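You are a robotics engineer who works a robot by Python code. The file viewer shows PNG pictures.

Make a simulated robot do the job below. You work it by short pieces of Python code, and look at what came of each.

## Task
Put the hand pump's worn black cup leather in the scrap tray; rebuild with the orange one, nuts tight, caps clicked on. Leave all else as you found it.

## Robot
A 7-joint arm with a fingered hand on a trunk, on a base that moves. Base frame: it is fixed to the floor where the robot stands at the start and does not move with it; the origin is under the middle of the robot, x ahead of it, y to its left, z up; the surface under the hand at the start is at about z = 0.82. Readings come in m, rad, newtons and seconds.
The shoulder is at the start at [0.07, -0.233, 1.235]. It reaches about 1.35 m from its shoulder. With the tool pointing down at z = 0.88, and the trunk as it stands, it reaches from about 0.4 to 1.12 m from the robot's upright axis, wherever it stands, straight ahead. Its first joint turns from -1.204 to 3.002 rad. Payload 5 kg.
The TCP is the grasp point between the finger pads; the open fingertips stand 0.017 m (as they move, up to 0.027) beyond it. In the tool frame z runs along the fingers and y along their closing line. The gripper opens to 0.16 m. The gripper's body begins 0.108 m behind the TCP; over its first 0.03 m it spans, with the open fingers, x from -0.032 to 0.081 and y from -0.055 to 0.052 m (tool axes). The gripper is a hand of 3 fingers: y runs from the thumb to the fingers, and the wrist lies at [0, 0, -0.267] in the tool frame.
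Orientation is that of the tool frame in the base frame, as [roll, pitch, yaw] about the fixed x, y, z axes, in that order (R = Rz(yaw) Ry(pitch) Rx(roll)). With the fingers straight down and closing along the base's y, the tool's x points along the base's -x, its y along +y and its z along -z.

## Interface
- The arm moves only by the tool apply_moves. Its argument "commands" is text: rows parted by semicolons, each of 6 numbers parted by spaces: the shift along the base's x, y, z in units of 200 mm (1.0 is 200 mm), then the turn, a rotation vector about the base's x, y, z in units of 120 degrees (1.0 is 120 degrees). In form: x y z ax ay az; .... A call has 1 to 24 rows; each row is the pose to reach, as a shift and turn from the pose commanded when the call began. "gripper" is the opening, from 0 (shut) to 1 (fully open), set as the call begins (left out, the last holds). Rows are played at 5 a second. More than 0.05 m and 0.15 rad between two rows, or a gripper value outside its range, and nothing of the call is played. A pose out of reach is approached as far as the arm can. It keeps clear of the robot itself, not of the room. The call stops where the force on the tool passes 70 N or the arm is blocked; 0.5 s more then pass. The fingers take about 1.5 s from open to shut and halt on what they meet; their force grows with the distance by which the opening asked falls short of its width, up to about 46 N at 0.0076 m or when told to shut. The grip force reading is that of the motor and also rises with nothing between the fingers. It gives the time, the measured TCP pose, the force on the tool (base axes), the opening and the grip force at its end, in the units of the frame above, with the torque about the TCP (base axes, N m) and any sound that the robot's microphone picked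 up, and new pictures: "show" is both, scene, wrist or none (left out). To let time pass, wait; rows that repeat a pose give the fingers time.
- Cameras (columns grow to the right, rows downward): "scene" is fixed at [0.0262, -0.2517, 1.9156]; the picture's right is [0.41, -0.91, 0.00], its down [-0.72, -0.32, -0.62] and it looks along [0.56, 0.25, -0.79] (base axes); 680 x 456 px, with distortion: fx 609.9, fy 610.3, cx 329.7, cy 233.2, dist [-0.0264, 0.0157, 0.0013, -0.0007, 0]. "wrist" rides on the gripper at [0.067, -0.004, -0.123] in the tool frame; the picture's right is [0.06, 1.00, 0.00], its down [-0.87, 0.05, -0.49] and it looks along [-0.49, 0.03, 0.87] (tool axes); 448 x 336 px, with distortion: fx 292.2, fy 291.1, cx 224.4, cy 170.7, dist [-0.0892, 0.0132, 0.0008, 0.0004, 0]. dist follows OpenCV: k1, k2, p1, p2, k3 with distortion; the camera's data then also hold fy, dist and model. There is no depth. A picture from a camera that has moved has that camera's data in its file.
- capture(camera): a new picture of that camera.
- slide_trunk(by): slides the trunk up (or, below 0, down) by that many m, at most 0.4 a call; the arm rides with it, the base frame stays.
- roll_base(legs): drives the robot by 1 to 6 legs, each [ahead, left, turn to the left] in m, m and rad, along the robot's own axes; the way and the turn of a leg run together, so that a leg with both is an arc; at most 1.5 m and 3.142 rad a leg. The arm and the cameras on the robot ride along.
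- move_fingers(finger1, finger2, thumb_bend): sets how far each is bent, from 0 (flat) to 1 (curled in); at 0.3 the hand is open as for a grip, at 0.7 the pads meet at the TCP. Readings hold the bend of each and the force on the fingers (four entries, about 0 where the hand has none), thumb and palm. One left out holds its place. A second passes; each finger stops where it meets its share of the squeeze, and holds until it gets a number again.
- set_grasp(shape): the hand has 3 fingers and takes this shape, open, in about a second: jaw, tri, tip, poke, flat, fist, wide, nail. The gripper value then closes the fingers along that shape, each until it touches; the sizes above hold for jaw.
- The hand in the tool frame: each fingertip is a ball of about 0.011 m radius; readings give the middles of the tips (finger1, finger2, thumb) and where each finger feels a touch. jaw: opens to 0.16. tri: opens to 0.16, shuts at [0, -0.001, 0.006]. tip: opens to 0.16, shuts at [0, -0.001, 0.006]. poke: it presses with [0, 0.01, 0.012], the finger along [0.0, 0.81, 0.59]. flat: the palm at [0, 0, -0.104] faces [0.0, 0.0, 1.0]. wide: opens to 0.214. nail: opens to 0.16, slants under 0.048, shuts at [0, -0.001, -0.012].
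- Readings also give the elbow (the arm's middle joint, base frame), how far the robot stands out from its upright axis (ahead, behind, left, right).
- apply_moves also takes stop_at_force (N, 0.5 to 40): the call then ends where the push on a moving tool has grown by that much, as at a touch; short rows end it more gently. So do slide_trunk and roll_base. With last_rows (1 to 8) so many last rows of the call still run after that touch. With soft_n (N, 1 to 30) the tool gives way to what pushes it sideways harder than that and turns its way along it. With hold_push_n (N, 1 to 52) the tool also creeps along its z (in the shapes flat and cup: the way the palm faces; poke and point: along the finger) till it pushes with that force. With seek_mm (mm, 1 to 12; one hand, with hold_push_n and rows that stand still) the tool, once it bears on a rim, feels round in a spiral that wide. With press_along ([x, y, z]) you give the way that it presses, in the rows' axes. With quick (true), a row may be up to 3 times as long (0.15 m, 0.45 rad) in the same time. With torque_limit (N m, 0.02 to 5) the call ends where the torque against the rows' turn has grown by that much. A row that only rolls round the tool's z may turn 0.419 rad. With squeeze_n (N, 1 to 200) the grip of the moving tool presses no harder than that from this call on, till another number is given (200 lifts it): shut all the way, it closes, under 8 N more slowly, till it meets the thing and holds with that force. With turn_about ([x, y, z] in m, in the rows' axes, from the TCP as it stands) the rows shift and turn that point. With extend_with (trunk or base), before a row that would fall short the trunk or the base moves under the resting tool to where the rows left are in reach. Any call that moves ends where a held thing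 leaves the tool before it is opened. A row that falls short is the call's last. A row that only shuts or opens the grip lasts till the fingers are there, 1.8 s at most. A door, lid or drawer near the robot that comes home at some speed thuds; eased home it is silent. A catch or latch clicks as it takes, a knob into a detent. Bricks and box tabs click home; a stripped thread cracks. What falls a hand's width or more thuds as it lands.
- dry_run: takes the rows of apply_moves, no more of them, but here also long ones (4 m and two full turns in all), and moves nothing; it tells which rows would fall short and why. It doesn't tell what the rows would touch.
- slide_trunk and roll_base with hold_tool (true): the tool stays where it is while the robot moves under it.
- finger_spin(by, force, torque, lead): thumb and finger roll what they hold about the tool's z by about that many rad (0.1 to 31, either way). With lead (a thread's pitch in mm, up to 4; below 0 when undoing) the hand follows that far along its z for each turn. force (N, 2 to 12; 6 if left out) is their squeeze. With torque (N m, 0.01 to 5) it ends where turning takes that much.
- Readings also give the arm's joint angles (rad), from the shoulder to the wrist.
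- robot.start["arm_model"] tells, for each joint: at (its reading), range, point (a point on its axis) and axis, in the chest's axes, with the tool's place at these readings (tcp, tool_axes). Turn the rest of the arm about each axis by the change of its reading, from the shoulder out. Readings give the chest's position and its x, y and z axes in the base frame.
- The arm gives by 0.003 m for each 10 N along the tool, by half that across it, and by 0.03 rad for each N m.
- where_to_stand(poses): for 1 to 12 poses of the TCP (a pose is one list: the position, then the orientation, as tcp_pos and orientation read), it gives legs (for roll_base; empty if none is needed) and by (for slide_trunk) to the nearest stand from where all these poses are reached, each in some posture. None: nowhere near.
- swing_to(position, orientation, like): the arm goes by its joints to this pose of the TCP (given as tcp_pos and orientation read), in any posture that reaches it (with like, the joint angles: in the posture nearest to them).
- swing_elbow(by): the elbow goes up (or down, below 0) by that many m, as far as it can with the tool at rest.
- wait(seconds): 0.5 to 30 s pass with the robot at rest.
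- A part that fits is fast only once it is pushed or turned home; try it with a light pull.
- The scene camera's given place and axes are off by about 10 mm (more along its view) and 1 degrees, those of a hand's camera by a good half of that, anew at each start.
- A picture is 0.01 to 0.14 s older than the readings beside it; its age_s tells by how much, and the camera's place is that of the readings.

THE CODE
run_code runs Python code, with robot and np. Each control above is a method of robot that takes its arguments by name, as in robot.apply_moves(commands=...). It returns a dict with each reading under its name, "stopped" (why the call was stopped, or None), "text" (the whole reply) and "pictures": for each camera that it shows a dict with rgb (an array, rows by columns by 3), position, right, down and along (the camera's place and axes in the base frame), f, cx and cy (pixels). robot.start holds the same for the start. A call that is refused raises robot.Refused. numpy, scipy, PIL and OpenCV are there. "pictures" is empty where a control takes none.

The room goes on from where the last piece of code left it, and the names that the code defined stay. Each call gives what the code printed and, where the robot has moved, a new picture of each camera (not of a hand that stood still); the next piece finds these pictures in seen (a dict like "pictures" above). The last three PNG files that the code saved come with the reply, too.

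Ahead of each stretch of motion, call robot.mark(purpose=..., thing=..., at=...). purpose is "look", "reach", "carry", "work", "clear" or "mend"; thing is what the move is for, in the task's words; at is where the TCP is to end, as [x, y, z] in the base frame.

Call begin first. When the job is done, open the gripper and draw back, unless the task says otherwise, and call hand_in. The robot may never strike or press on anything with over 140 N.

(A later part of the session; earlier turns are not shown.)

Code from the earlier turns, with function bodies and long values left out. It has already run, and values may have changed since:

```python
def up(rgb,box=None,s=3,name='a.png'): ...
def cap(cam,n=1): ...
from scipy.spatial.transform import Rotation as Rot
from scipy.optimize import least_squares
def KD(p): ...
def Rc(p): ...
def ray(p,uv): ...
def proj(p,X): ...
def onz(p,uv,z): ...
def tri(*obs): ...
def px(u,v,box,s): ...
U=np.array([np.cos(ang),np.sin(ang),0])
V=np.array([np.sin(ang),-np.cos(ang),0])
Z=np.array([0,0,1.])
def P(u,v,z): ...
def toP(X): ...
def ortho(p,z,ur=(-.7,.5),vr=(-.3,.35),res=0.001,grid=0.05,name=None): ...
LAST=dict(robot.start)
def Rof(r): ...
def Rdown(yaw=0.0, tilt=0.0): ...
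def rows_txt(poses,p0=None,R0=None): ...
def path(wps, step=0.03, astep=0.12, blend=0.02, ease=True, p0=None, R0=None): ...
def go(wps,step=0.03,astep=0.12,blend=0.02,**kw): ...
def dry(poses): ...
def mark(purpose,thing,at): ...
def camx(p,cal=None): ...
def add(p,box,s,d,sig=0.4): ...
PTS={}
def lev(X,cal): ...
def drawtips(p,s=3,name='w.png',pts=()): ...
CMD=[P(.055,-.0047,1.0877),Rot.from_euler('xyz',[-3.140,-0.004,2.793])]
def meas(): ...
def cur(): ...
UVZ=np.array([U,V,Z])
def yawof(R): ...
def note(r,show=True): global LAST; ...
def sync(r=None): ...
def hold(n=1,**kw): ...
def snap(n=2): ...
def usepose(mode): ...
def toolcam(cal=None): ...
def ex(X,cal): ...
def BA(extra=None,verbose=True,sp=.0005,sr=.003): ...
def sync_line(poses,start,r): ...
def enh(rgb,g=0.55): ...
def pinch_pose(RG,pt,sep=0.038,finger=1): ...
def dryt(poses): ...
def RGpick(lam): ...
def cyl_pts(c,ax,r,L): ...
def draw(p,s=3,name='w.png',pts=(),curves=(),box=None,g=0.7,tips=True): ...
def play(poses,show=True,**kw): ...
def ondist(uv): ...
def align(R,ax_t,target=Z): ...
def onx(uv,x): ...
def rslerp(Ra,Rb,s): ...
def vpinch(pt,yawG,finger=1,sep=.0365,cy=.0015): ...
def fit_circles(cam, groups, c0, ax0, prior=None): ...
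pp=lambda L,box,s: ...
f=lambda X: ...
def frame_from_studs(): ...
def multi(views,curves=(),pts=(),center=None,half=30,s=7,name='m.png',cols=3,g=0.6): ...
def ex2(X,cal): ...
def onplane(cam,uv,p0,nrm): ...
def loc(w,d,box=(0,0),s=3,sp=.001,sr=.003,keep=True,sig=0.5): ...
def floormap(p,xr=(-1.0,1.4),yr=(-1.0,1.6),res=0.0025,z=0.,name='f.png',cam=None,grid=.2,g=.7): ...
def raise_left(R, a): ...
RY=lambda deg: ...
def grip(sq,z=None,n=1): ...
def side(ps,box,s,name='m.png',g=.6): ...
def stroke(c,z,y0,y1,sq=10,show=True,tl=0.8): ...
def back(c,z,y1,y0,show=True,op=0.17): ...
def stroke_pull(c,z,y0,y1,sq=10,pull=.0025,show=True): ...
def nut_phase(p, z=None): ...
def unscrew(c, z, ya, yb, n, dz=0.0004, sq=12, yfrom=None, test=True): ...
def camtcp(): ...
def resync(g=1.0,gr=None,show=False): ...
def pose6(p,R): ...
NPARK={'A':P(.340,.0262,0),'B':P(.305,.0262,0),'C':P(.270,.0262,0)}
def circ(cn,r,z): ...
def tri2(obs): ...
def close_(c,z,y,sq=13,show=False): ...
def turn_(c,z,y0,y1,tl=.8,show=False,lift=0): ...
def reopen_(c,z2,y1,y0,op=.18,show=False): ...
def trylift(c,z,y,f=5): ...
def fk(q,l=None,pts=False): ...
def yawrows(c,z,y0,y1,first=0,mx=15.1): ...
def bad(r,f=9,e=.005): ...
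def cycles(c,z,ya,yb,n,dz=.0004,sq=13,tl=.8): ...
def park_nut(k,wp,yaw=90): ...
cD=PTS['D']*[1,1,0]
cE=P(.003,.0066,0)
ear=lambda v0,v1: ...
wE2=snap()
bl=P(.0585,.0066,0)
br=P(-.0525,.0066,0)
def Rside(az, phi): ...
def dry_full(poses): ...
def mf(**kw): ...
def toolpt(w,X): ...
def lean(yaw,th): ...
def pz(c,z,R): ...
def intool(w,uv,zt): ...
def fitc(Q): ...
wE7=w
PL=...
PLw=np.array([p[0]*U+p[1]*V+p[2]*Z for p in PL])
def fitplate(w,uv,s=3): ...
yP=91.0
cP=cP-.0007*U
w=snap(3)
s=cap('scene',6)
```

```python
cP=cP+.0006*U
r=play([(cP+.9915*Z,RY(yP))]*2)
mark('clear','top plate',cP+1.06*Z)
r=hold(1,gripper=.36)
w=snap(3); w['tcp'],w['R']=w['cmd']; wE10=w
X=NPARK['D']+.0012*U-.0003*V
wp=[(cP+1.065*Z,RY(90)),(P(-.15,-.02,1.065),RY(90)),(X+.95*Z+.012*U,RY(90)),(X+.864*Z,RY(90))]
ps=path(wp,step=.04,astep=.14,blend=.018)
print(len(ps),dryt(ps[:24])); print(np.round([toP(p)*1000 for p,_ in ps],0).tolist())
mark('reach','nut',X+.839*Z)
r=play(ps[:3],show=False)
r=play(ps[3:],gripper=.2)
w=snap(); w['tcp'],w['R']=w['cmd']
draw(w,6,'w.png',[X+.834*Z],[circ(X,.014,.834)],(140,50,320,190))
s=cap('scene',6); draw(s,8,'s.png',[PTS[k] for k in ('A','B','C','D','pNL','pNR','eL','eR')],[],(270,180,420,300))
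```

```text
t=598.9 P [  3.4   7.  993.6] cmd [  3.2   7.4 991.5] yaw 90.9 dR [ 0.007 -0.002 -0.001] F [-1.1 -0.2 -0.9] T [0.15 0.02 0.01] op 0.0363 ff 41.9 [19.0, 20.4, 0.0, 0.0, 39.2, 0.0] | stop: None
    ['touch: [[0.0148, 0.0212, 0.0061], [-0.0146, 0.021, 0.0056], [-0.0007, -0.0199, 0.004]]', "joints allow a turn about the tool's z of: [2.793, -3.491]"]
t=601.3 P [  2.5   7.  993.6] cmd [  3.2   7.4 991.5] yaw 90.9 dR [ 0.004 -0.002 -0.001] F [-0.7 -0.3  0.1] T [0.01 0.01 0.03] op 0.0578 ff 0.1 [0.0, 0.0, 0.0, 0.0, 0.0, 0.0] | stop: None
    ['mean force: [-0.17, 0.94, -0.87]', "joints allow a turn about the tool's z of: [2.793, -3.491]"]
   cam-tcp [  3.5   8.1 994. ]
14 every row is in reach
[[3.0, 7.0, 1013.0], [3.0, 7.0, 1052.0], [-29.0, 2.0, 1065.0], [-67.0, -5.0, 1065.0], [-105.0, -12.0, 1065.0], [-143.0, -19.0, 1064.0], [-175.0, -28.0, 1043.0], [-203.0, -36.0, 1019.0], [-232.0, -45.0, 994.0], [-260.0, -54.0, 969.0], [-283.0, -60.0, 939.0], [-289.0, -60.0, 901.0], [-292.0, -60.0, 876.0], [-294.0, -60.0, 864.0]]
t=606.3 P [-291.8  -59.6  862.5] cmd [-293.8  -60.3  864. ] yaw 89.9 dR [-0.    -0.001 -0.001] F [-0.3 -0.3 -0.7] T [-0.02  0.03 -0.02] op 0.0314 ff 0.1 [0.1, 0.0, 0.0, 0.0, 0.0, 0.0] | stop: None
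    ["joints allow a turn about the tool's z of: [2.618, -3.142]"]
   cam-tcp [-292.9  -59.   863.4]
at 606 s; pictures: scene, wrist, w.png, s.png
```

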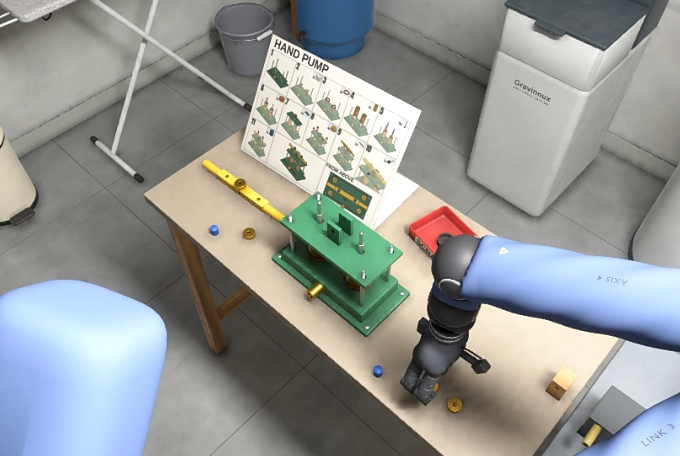

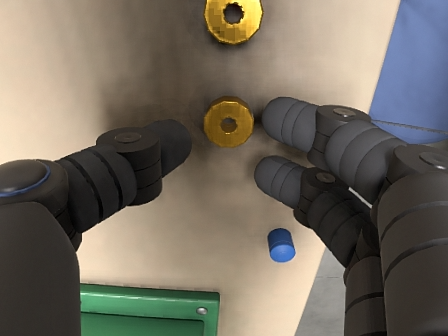

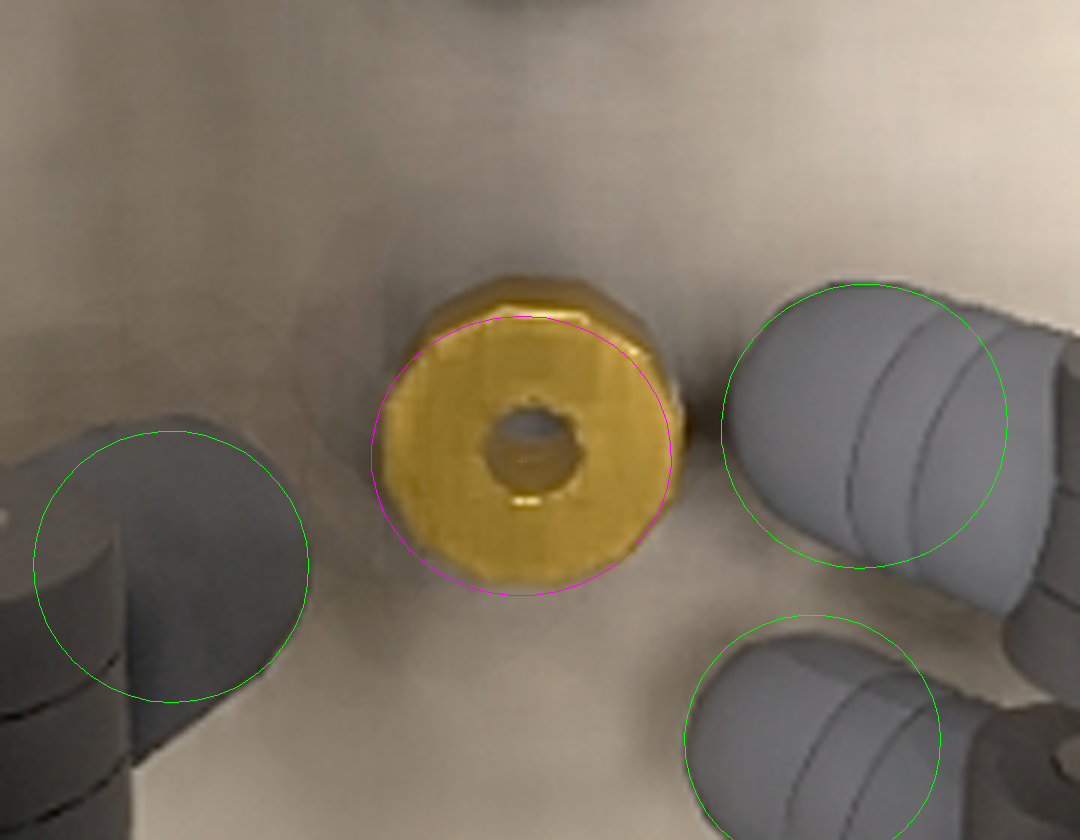

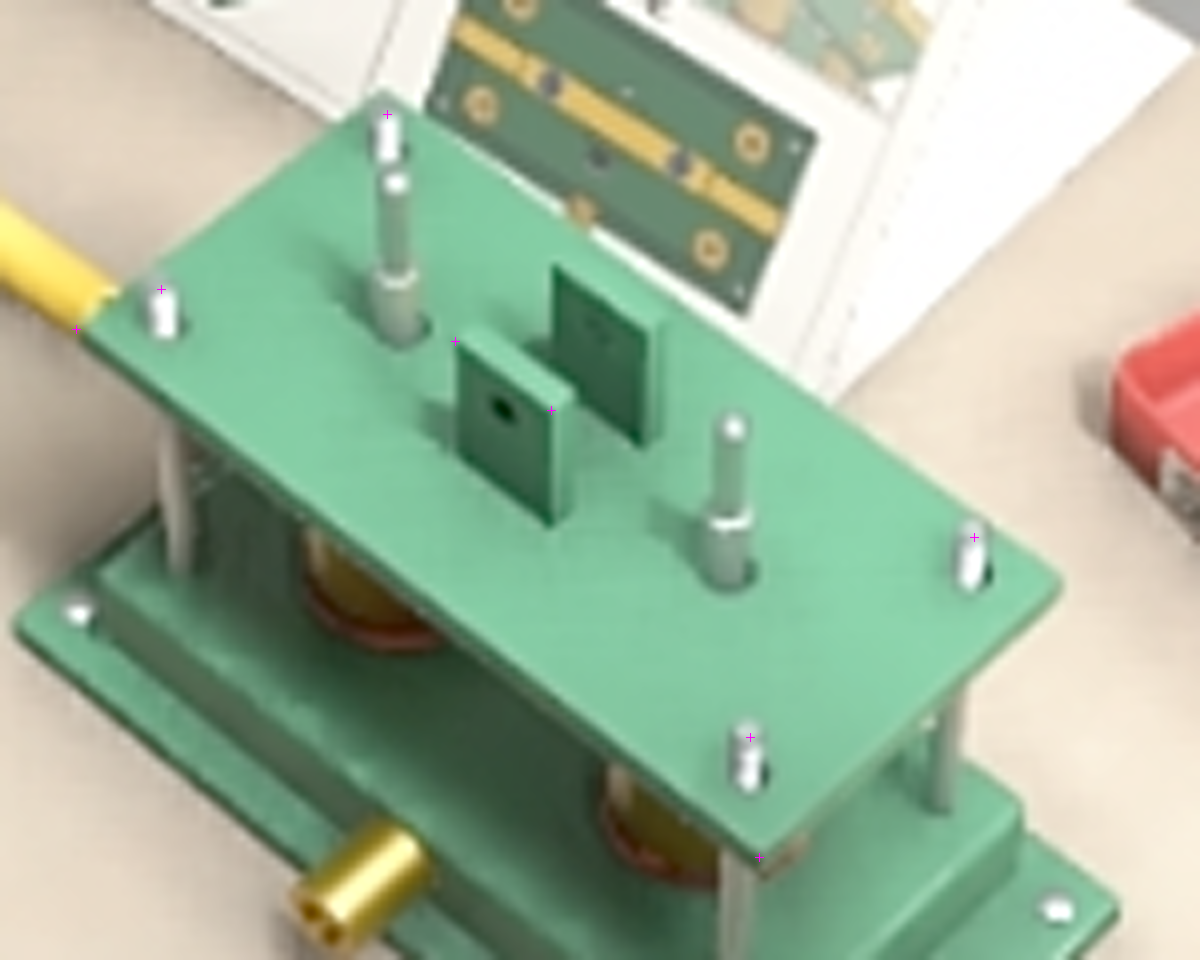

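```python
def pick_nut(X,zt=.820,yaw=90):
    r=play([(X+(zt+z)*Z,RY(yaw)) for z in (.036,.027,.0215,.0198)],show=True)
    r=hold(1,gripper=0.0,squeeze_n=10)
    return r
X=X-.0009*U-.001*V
r=pick_nut(X)
print(r['fingertips'])
w=snap(); w['tcp'],w['R']=w['cmd']
draw(w,6,'w.png',[X+.834*Z],[circ(X,.014,.834)],(140,70,320,210))
```

```text
t=607.5 P [-293.8  -60.5  838.6] cmd [-294.7  -61.3  839.8] yaw 89.9 dR [ 0.001  0.003 -0.001] F [1.  0.4 3.1] T [0.03 0.06 0.03] op 0.0316 ff 0.0 [0.8, 1.3, 0.1, 0.0, 0.7, 0.0] | stop: None
    ['touch: [[0.0158, 0.0248, 0.0187], [-0.014, 0.0252, 0.0187], [0.0014, -0.0317, 0.0183]]', "joints allow a turn about the tool's z of: [2.793, -3.142]"]
t=608.2 P [-293.9  -60.   838.9] cmd [-294.7  -61.3  839.8] yaw 89.8 dR [-0.002  0.001 -0.003] F [-0.4  1.6  4.4] T [-0.18  0.    0.02] op 0.0175 ff 0.5 [1.1, 0.6, 0.1, 0.1, 5.8, 0.0] | stop: None
    ['mean force: [0.78, -0.09, 3.81]', 'touch: [[0.0122, 0.0147, 0.0101], [-0.0093, 0.0109, 0.0074], [0.0, -0.022, 0.0155]]', "joints allow a turn about the tool's z of: [2.793, -3.142]"]
[[0.0148, 0.0195, 0.0073], [-0.0153, 0.0192, 0.0072], [0.0005, -0.0213, 0.005]]
   cam-tcp [-293.7  -57.8  839.9]
at 608 s; pictures: scene, wrist, w.png
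```

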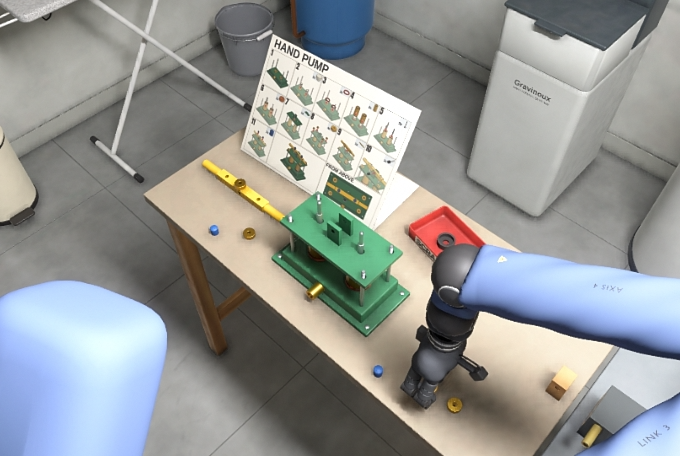

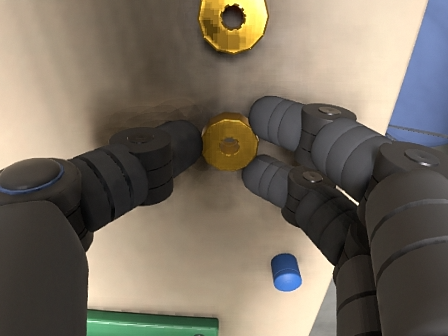

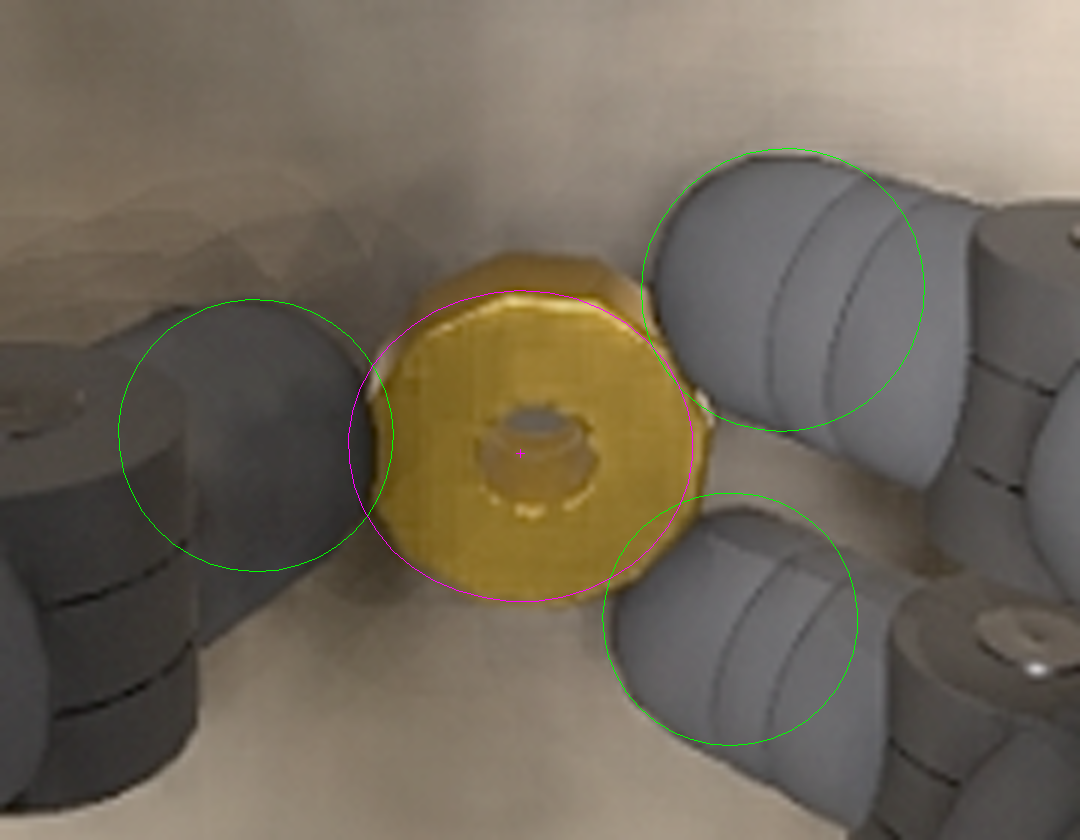

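```python
r=play([(X+.8408*Z,RY(90))]*3)
mark('carry','nut',cD+.988*Z)
r=play([(X+z*Z,RY(90)) for z in (.844,.851,.858)])
print(r['fingertips'])
w=snap(); w['tcp'],w['R']=w['cmd']; wN=w
draw(w,6,'w.png',[toolpt(w,[0,0,.005])],[],(140,70,320,210))
```

```text
t=609.0 P [-294.4  -60.6  838.7] cmd [-294.7  -61.3  840.8] yaw 89.9 dR [ 0.001  0.001 -0.001] F [-0.8 -0.7 -0.4] T [-0.   -0.04 -0.01] op 0.0161 ff 10.0 [4.0, 4.7, 0.0, 0.0, 8.1, 0.1] | stop: None
    ['mean force: [0.26, 0.51, 0.27]', 'touch: [[0.0089, 0.0124, 0.0066], [-0.0103, 0.0113, 0.0062], [0.0011, -0.0096, 0.0051]]', "joints allow a turn about the tool's z of: [2.793, -3.142]"]
t=610.1 P [-294.8  -59.6  855.9] cmd [-294.7  -61.3  858. ] yaw 89.9 dR [ 0.001  0.    -0.001] F [-0.3 -1.1 -1. ] T [-0.   -0.01 -0.03] op 0.0162 ff 9.6 [4.1, 5.2, 0.0, 0.0, 8.5, 0.0] | stop: None
    ['touch: [[0.0087, 0.0119, 0.0058], [-0.0096, 0.0111, 0.0055], [0.0008, -0.0098, 0.0048]]', "joints allow a turn about the tool's z of: [2.618, -3.142]"]
[[0.0153, 0.0178, 0.0058], [-0.015, 0.0182, 0.0055], [0.0002, -0.0198, 0.0045]]
   cam-tcp [-293.1  -59.6  857.8]
at 610 s; pictures: scene, wrist, w.png
```

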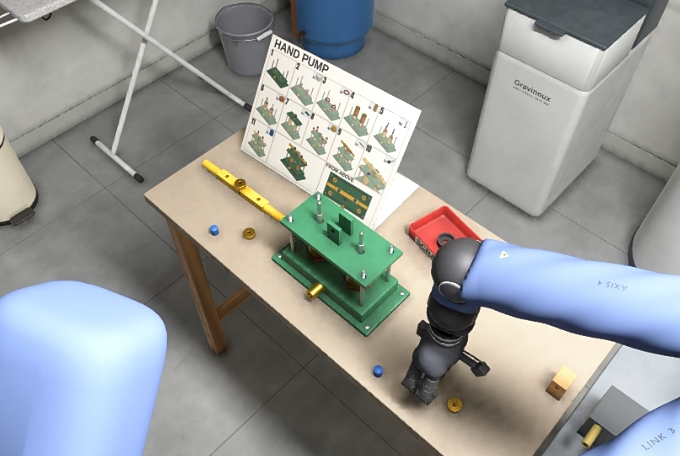

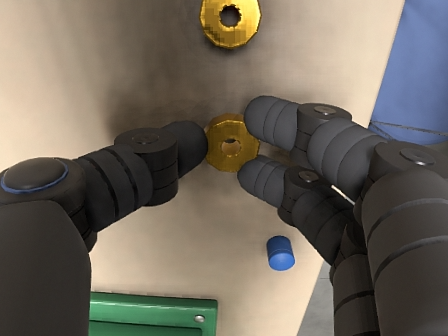

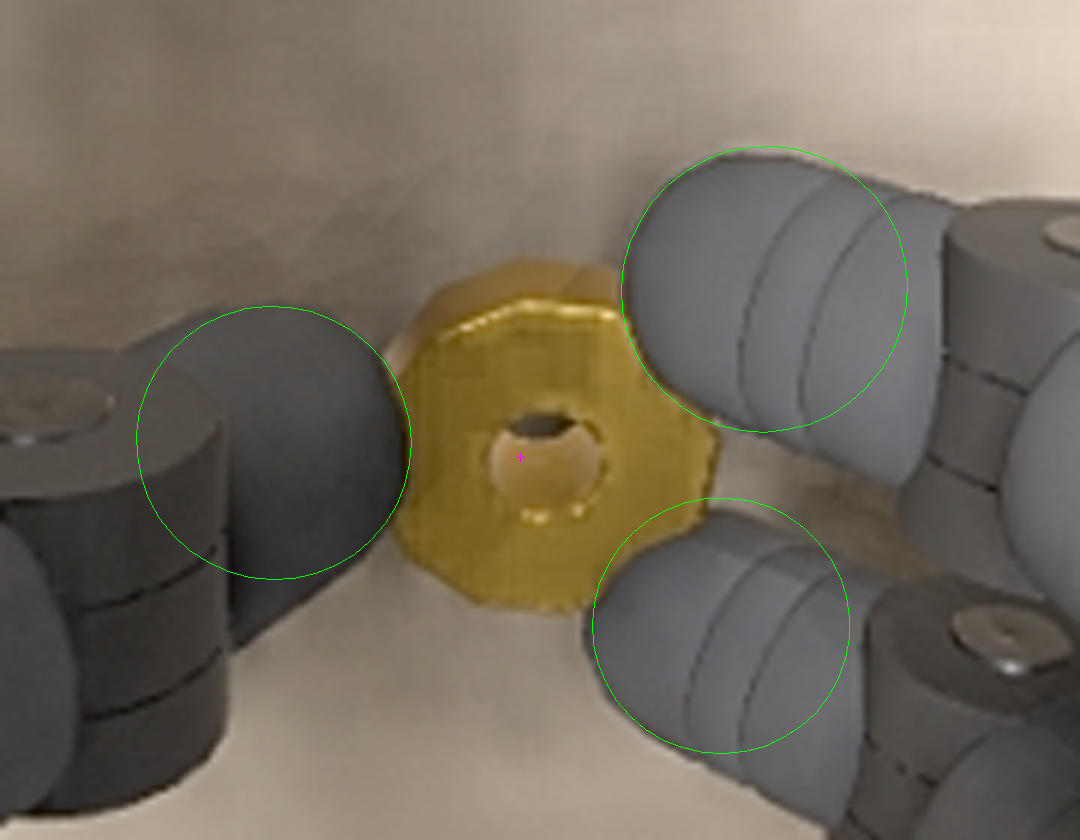

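```python
CMD[0]=CMD[0]+.0008*V+.0003*U-.0014*Z
NT=intool(wN,px(544,463,(140,70),6),.0047)*[1,1,0]; print(NT*1000)
def over(cn,y): return cn-RY(y).apply(NT)
c0=over(cD,200)
wp=[(X+.95*Z,RY(105)),(P(-.19,.01,1.04),RY(165)),(c0+1.04*Z-.012*U,RY(200)),(c0+1.008*Z,RY(200))]
ps=path(wp,step=.035,astep=.14,blend=.015)
print(len(ps),dryt(ps[:24]))
r=play(ps)
w=snap(3); w['tcp'],w['R']=w['cmd']
draw(w,3,'w.png',[PTS[k] for k in ('A','B','C','D','sNR','sFR','pNR')],[circ(cD,.004,.9825),circ(cD,.005,.967)],tips=False)
draw(w,8,'a.png',[PTS['D']],[circ(cD,.004,.9825),circ(cD,.005,.967)],(170,80,290,190),tips=False)
```

```text
[-0.2267  1.9666  0.    ]
17 every row is in reach
t=614.0 P [ -93.5   46.7 1008.7] cmd [ -93.7   46.3 1008. ] yaw -160.2 dR [-0.006  0.001 -0.003] F [ 0.2  0.5 -0.6] T [ 0.01  0.03 -0.03] op 0.0162 ff 9.9 [4.1, 5.2, 0.1, 0.1, 8.5, 0.0] | stop: None
    ['touch: [[0.0088, 0.0121, 0.0066], [-0.0109, 0.0113, 0.0058], [0.0013, -0.0104, 0.0051]]', "joints allow a turn about the tool's z of: [4.712, -1.396]"]
   cam-tcp [ -93.1   46.5 1008.1]
at 614 s; pictures: scene, wrist, w.png, a.png
```

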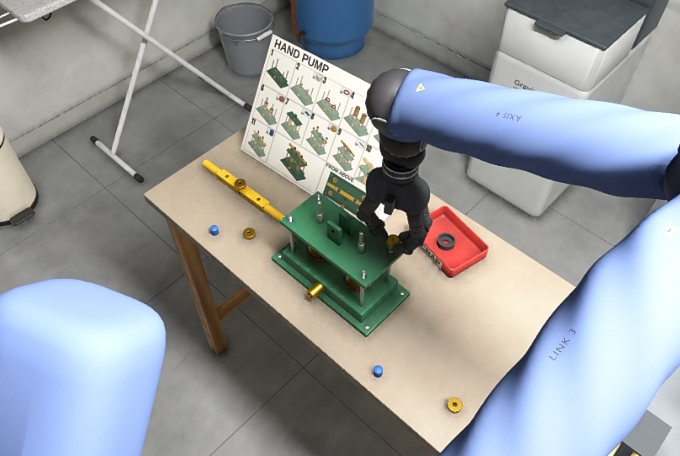

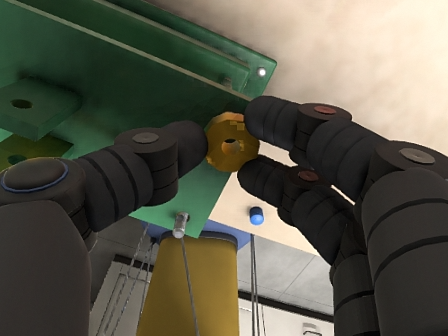

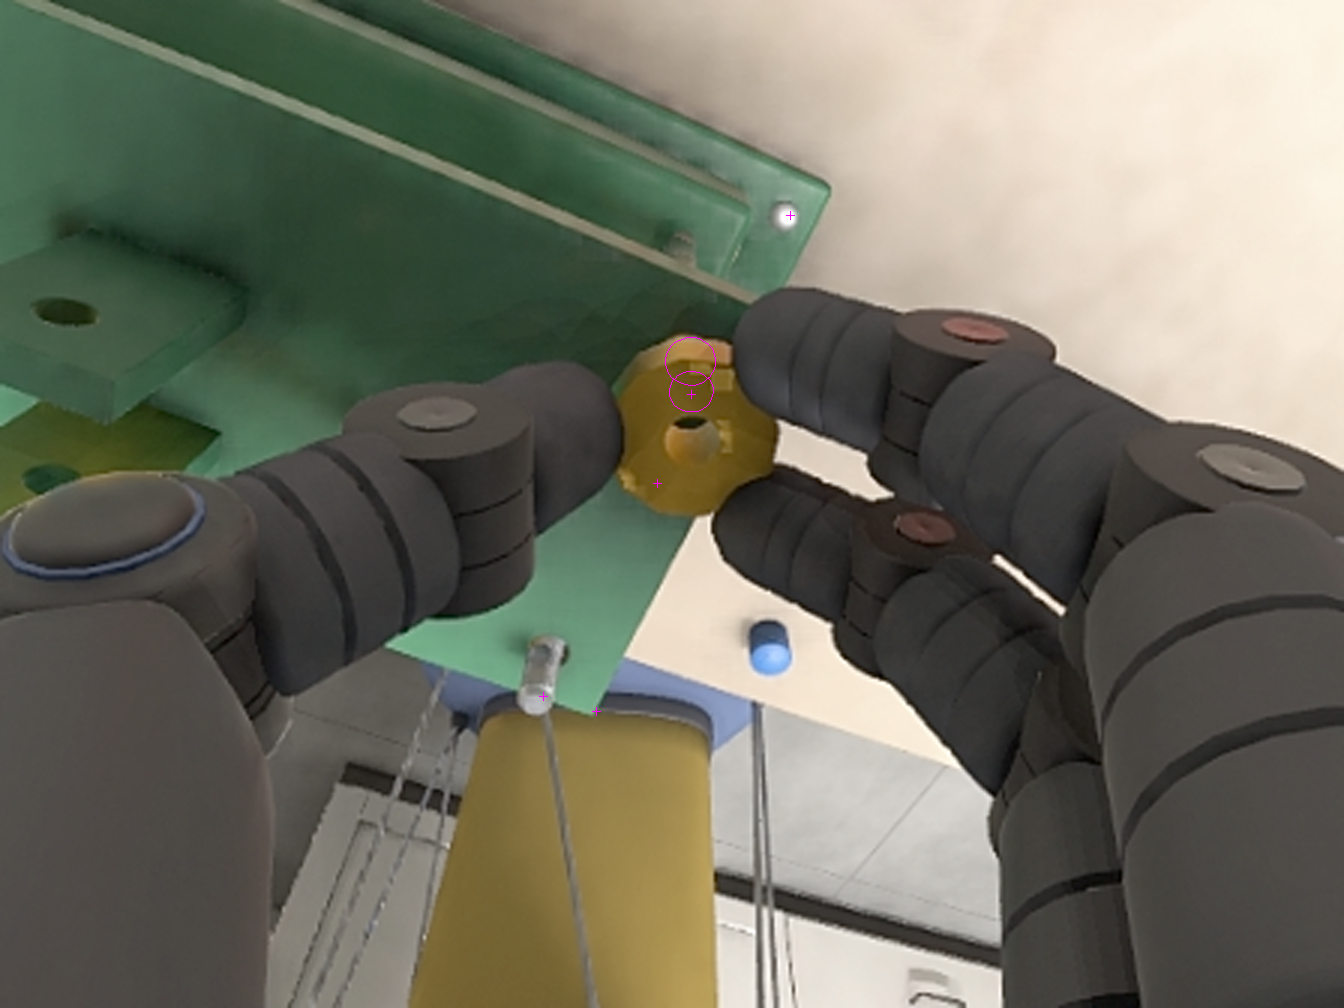

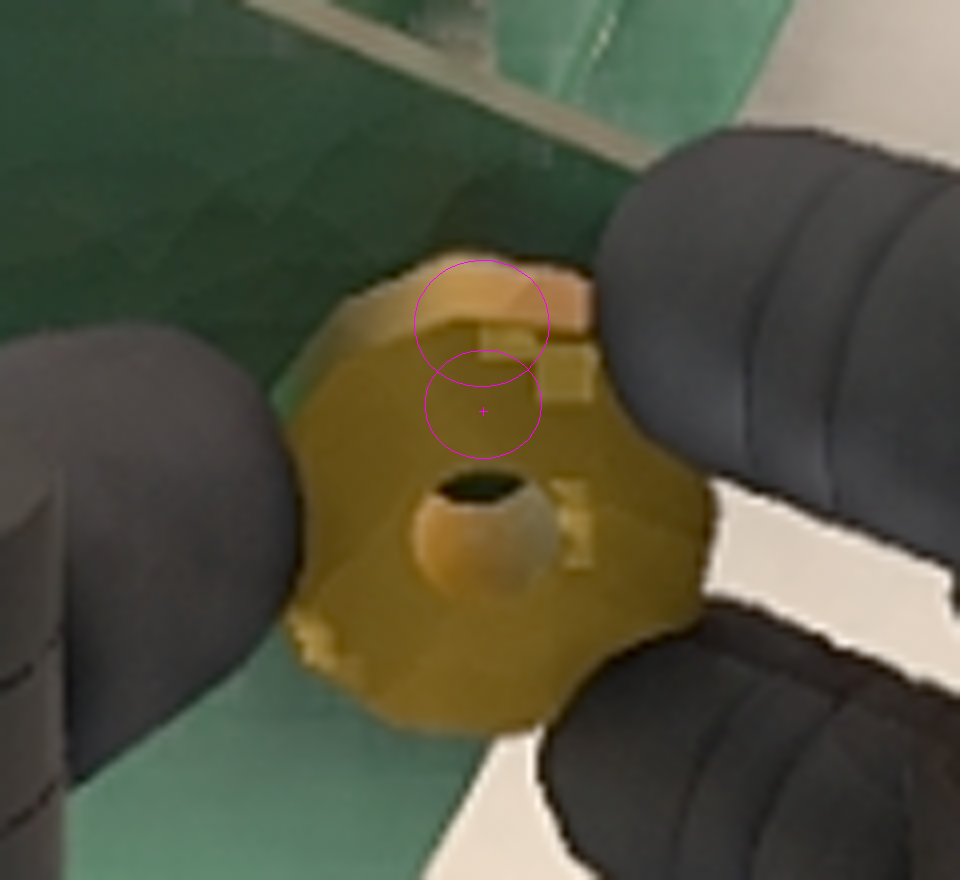

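```python
d=loc(w,{'C':(535,699),'sFR':(785,215)},keep=False,sp=.0015,sr=.003)
d[2]=0
c0=over(cD,200)-d
print((toP(c0)*1000).round(1))
r=play([(c0+z*Z,RY(200)) for z in (1.005,1.0025,1.0005,.998,.995,.992,.990,.988,.9865,.985)],stop_at_force=2.5)
w=snap(3); w['tcp'],w['R']=w['cmd']
draw(w,8,'a.png',[],[],(170,80,290,190),tips=False)
```

```text
loc d [-1.4  0.7 -0.9] [ 0.     -0.0002  0.0003] res px [ 0.1 -0.1 -0.   0.1]
[-92.3  45.6   0. ]
t=616.4 P [-92.4  44.8 987.9] cmd [-92.3  45.6 987.9] yaw -160.2 dR [-0.005 -0.001 -0.003] F [-0.3 -3.7 -0.4] T [ 0.01 -0.03  0.  ] op 0.016 ff 9.7 [4.2, 6.8, 0.1, 0.1, 9.1, 0.1] | stop: stopped in row 10: the force on the tool changed by as much as was asked; the commanded pose now lies on the row's line, as far along as the tool got
    ['touch: [[0.0087, 0.0114, 0.0058], [-0.0097, 0.011, 0.0058], [-0.0003, -0.0104, 0.0045]]', "joints allow a turn about the tool's z of: [4.712, -1.396]", "stopped in row 10: the force on the tool changed by as much as was asked; the commanded pose now lies on the row's line, as far along as the tool got"]
   cam-tcp [-91.6  45.4 989.2]
at 616 s; pictures: scene, wrist, a.png
```

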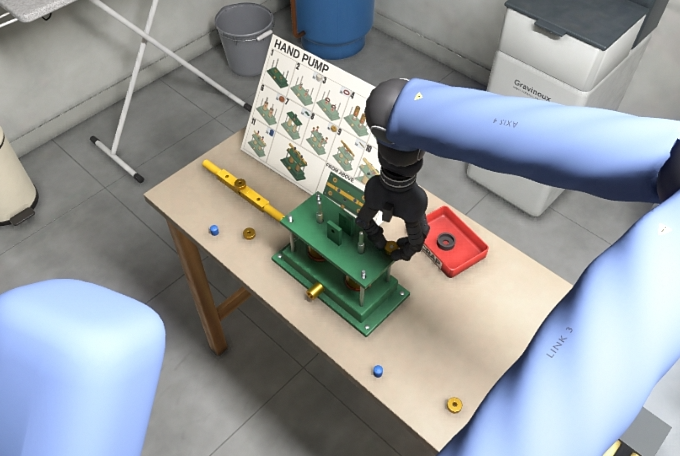

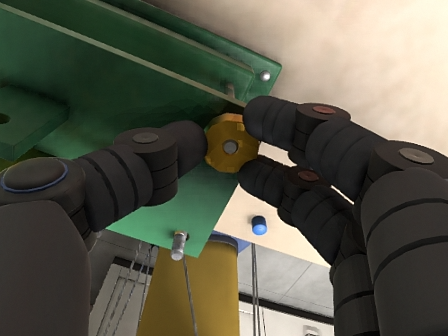

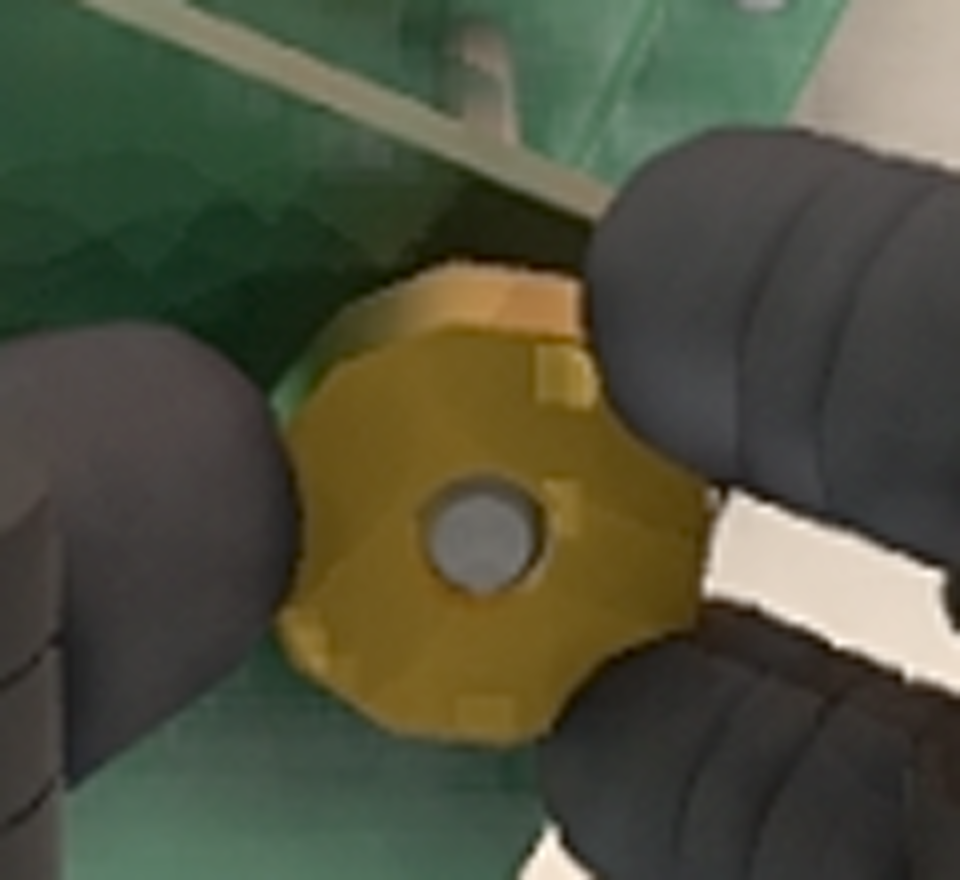

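```python
cs=c0+RY(200).apply(NT)-.0003*V   # stud axis in commanded coordinates at yaw 200
print((toP(cs-cD)*1000+toP(np.zeros(3))*-1000).round(1))
def orbit(cs0,cs1,z0,z1,y0,y1):
    n=int(np.ceil(abs(y1-y0)/8.3)); out=[]
    for i in range(1,n+1):
        k=i/n; y=y0+(y1-y0)*k; out.append((cs0+(cs1-cs0)*k-RY(y).apply(NT)+(z0+(z1-z0)*k)*Z,RY(y)))
    return out
cs1=cD+.0005*U
mark('work','nut',cD+.986*Z)
r=play(orbit(cs,cs1,.9870,.9865,200,80),torque_limit=.4)
w=snap(3); w['tcp'],w['R']=w['cmd']
draw(w,8,'a.png',[],[],(170,80,290,190),tips=False)
```

```text
[ 1.4 -1.   0. ]
t=619.8 P [-96.2  48.6 987. ] cmd [-95.7  48.6 986.5] yaw 80.0 dR [ 0.004 -0.003 -0.   ] F [ 1.4 -0.6  1.5] T [0.03 0.02 0.01] op 0.0161 ff 10.2 [5.2, 6.5, 0.1, 0.0, 8.4, 0.0] | stop: None
    ['touch: [[0.0087, 0.011, 0.0057], [-0.01, 0.0113, 0.0057], [0.0005, -0.0097, 0.0044]]', "joints allow a turn about the tool's z of: [2.618, -3.491]"]
   cam-tcp [-93.4  50.  988.2]
at 620 s; pictures: scene, wrist, a.png
```

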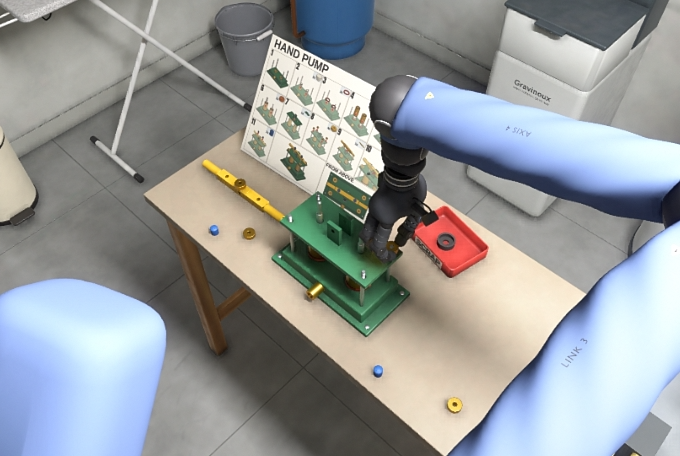

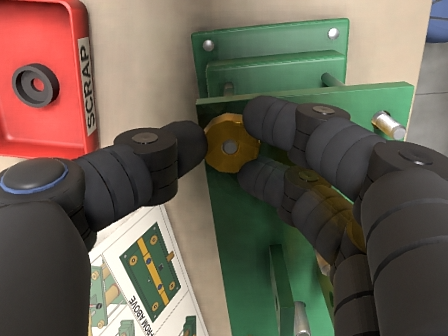

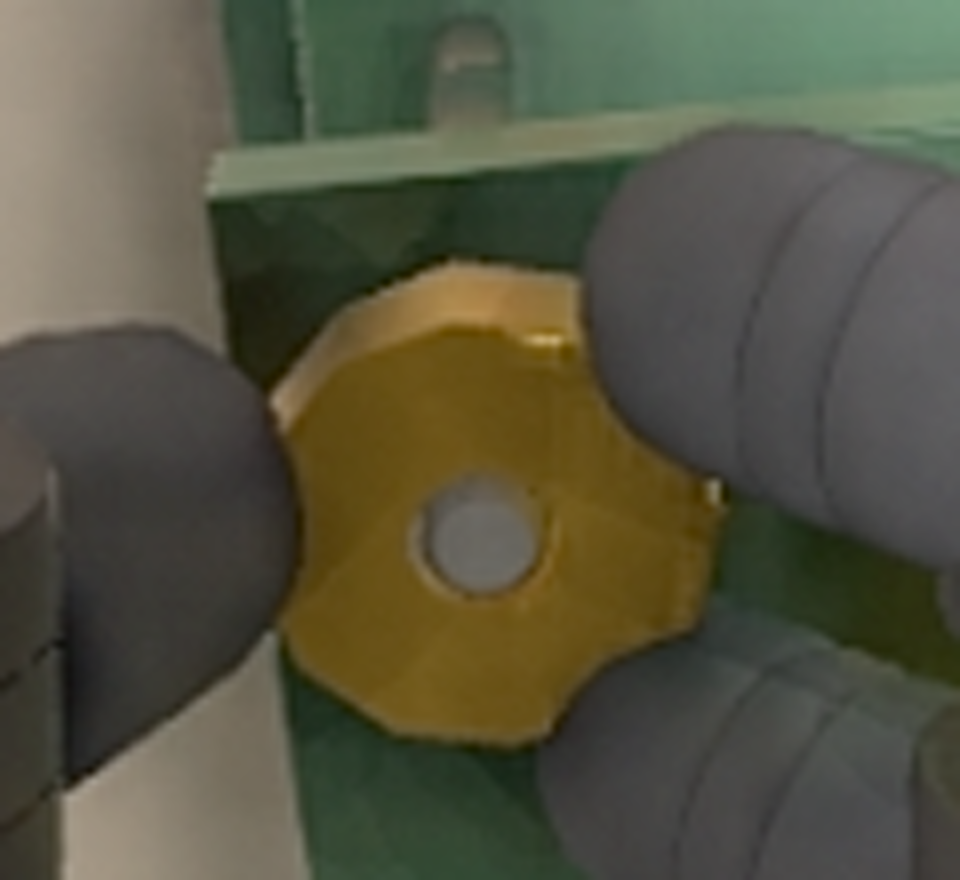

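```python
wT0=w
c=cD+.0011*U-.0003*V
z,ok=cycles(c,.9868,200,80,6,dz=-.0001,sq=12,tl=.3)
w=snap(3); w['tcp'],w['R']=w['cmd']; wT1=w
multi([wT0,wT1],center=cD+.981*Z,half=55,s=6,cols=2)
```

```text
0 z 986.7 987.2 F [1.6 0.5 0.3] Tz 0.02 op 0.0169 [4.3, 5.7, 0.0, 0.0, 8.8, 0.1] t 627.5
1 z 986.6 986.9 F [ 1.4  3.9 -0.8] Tz 0.01 op 0.0151 [6.0, 4.9, 0.0, 0.0, 11.3, 0.0] t 634.5
2 z 986.5 986.8 F [-0.4 -1.2 -0.6] Tz 0.01 op 0.0162 [5.1, 3.8, 0.0, 0.0, 6.6, 0.1] t 641.5
3 z 986.4 986.2 F [-1.9  0.7 -0.6] Tz 0.0 op 0.0167 [7.1, 4.7, 0.0, 0.0, 9.2, 0.0] t 648.2
4 z 986.3 986.2 F [0.4 3.8 0.2] Tz 0.03 op 0.0156 [4.6, 6.2, 0.1, 0.0, 11.8, 0.1] t 655.5
5 z 986.2 986.5 F [0.2 3.1 0.1] Tz 0.04 op 0.018 [5.6, 5.1, 0.0, 0.0, 11.9, 0.0] t 662.5
   cam-tcp [-93.4  46.9 986.5]
(175, 90) (170, 88)
at 662 s; pictures: scene, wrist, m.png
```

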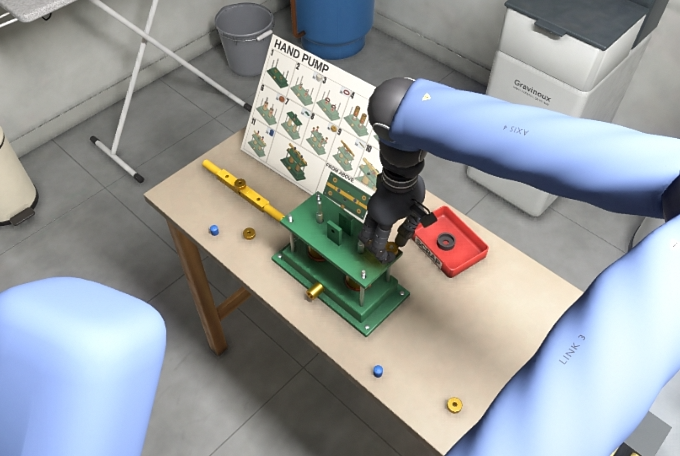

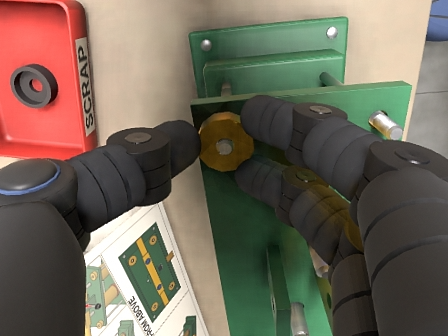

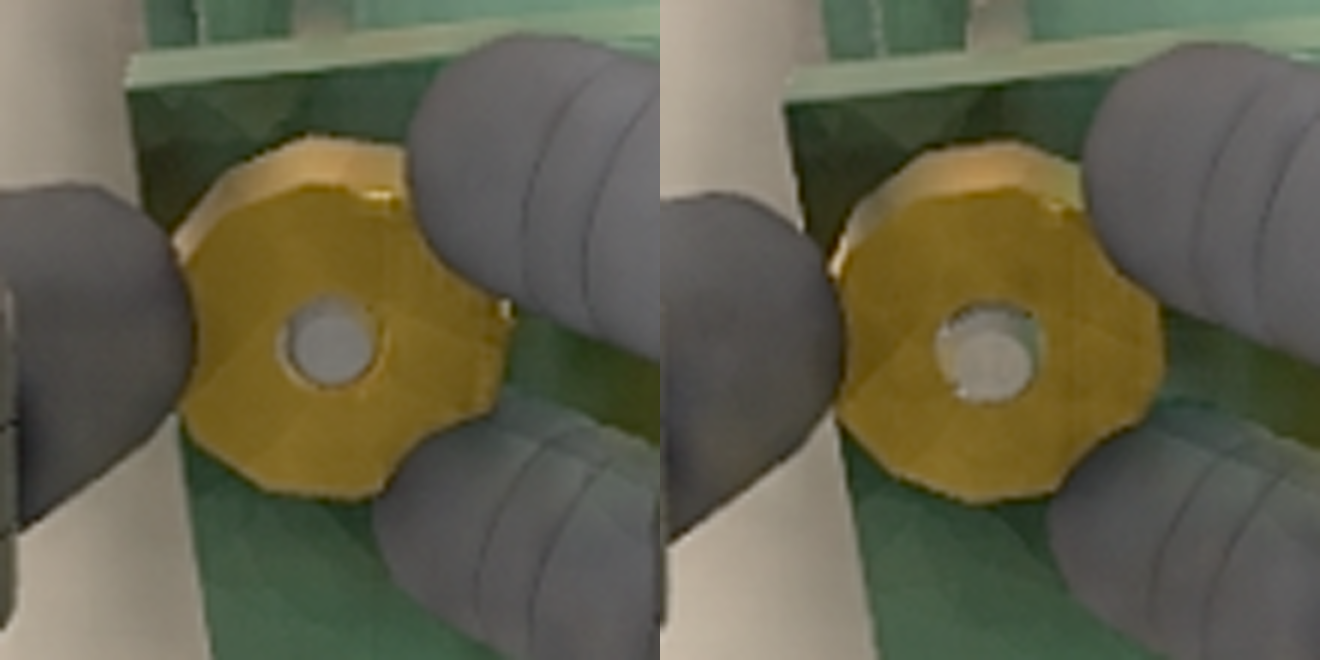

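```python
c=cD+.0011*U+.0001*V
def tstroke(c,z,ya,yb,sq,tl,yfrom=None):
    y=yawof(CMD[1]); y=y+360*round(((ya+yb)/2-y)/360)
    r=reopen_(c,z,y,ya)
    if bad(r): print('back',r['stopped']); note(r); return r,None
    r=play([(c+z*Z,RY(ya))]*(2 if sq>14 else 1),gripper=0.0,squeeze_n=sq,show=False)
    f0=r['finger forces']; w0=snap(1)
    r=turn_(c,z,ya,yb,tl=tl)
    y=yawof(Rof(r)); y=y+360*round(((ya+yb)/2-y)/360)
    print('z %.1f'%(r['tcp_pos'][2]*1000),'yaw %.1f'%y,'F',np.round(UVZ@np.array(r['force']),1),'Tz',r['ft_torque'][2],'op',r['opening'],f0,r['finger forces'],r['touch'],'t',r['t'],r['stopped'],[l for l in r['text'].split('\n') if 'sound' in l or 'heard' in l])
    w1=snap(2)
    return r,(w0,w1)
for i in range(3):
    r,ws=tstroke(c,.9862,200,80,18,.3)
    if bad(r) or abs(r['ft_torque'][2])>.1: break
multi(list(ws),center=cD+.981*Z,half=55,s=6,cols=2)
```

```text
cam-tcp [-94.   47.2 987.2]
z 986.9 yaw 79.7 F [-3.2 -0.   0.2] Tz 0.0 op 0.0168 [6.3, 4.6, 0.0, 0.0, 9.0, 0.0] [11.3, 6.7, 0.0, 0.0, 14.3, 0.0] [[0.0104, 0.0076, 0.0063], [-0.0085, 0.0084, 0.0052], [-0.0013, -0.0139, 0.0062]] t 669.9 None []
   cam-tcp [-94.2  46.9 988. ]
   cam-tcp [-93.1  46.9 987.9]
z 987.8 yaw 79.9 F [-2.6  1.   1.2] Tz 0.02 op 0.0155 [6.8, 9.4, 0.0, 0.0, 15.3, 0.0] [9.1, 9.1, 0.0, 0.1, 15.3, 0.0] [[0.0095, 0.0103, 0.0059], [-0.0093, 0.009, 0.0062], [0.0014, -0.0129, 0.0061]] t 677.1 None []
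   cam-tcp [-94.7  47.  987.2]
   cam-tcp [-93.6  45.9 986.8]
z 990.6 yaw 79.9 F [-1.3 -3.1 10.3] Tz 0.04 op 0.0141 [4.5, 6.0, 0.0, 0.0, 10.1, 0.1] [3.7, 4.7, 0.1, 0.0, 16.3, 0.0] [[0.01, 0.0073, 0.0139], [-0.0112, 0.0088, 0.0123], [0.0022, -0.0132, 0.0135]] t 684.3 None []
   cam-tcp [-94.8  45.3 992.2]
(173, 88) (168, 83)
at 684 s; pictures: scene, wrist, m.png
```

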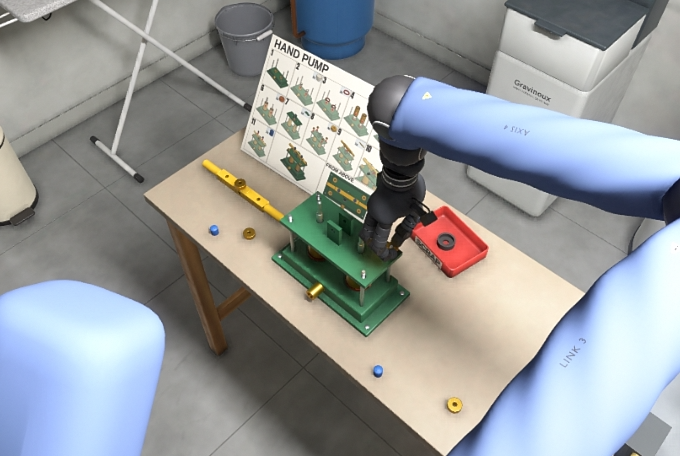

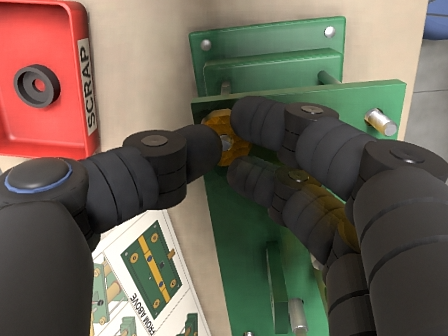

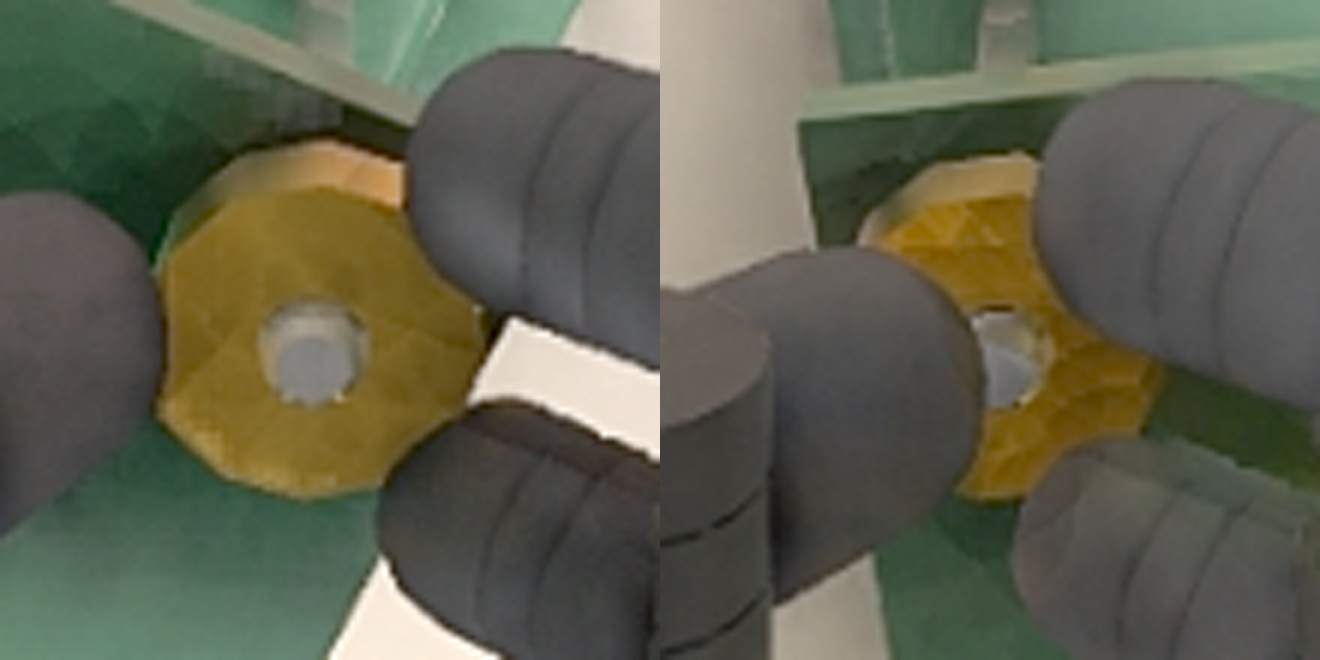

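```python
r=play([(c+.988*Z,RY(80))],gripper=.18,show=False)
r=play([(c+.988*Z,RY(100)),(c+.988*Z,RY(118))],show=False)
r=play([(c+.9862*Z,RY(118)),(c+.985*Z,RY(118))],show=True)
r=play([cur()]*3,gripper=0.0,squeeze_n=24)
w0=snap(2)
def tq(n=6):
    return np.mean([robot.capture(camera='wrist').get('ft_torque',LAST['ft_torque']) for _ in range(n)],0)
print(list(robot.capture(camera='wrist').keys()))
```

```text
t=687.9 P [-95.5  47.2 986.1] cmd [-94.6  46.8 985. ] yaw 117.7 dR [ 0.002 -0.001 -0.005] F [0.4 0.6 0.1] T [ 0.02 -0.01 -0.02] op 0.0299 ff 0.1 [0.0, 0.1, 0.0, 0.0, 0.0, 0.0] | stop: None
    ["joints allow a turn about the tool's z of: [3.316, -2.793]"]
t=689.4 P [-94.6  47.3 984. ] cmd [-94.6  46.8 985. ] yaw 117.7 dR [ 0.002 -0.001 -0.005] F [-1.5  0.3 -0.2] T [0.01 0.03 0.09] op 0.0169 ff 23.1 [7.7, 7.9, 0.0, 0.1, 13.8, 0.0] | stop: None
    ['mean force: [-0.24, -0.16, 0.15]', 'touch: [[0.0097, 0.01, 0.0058], [-0.0109, 0.0095, 0.0057], [0.0018, -0.0137, 0.0043]]', "joints allow a turn about the tool's z of: [3.316, -2.793]"]
   cam-tcp [-94.1  47.9 985.9]
['stopped', 'text', 'taken', 'pictures']
at 689 s; pictures: scene, wrist
```

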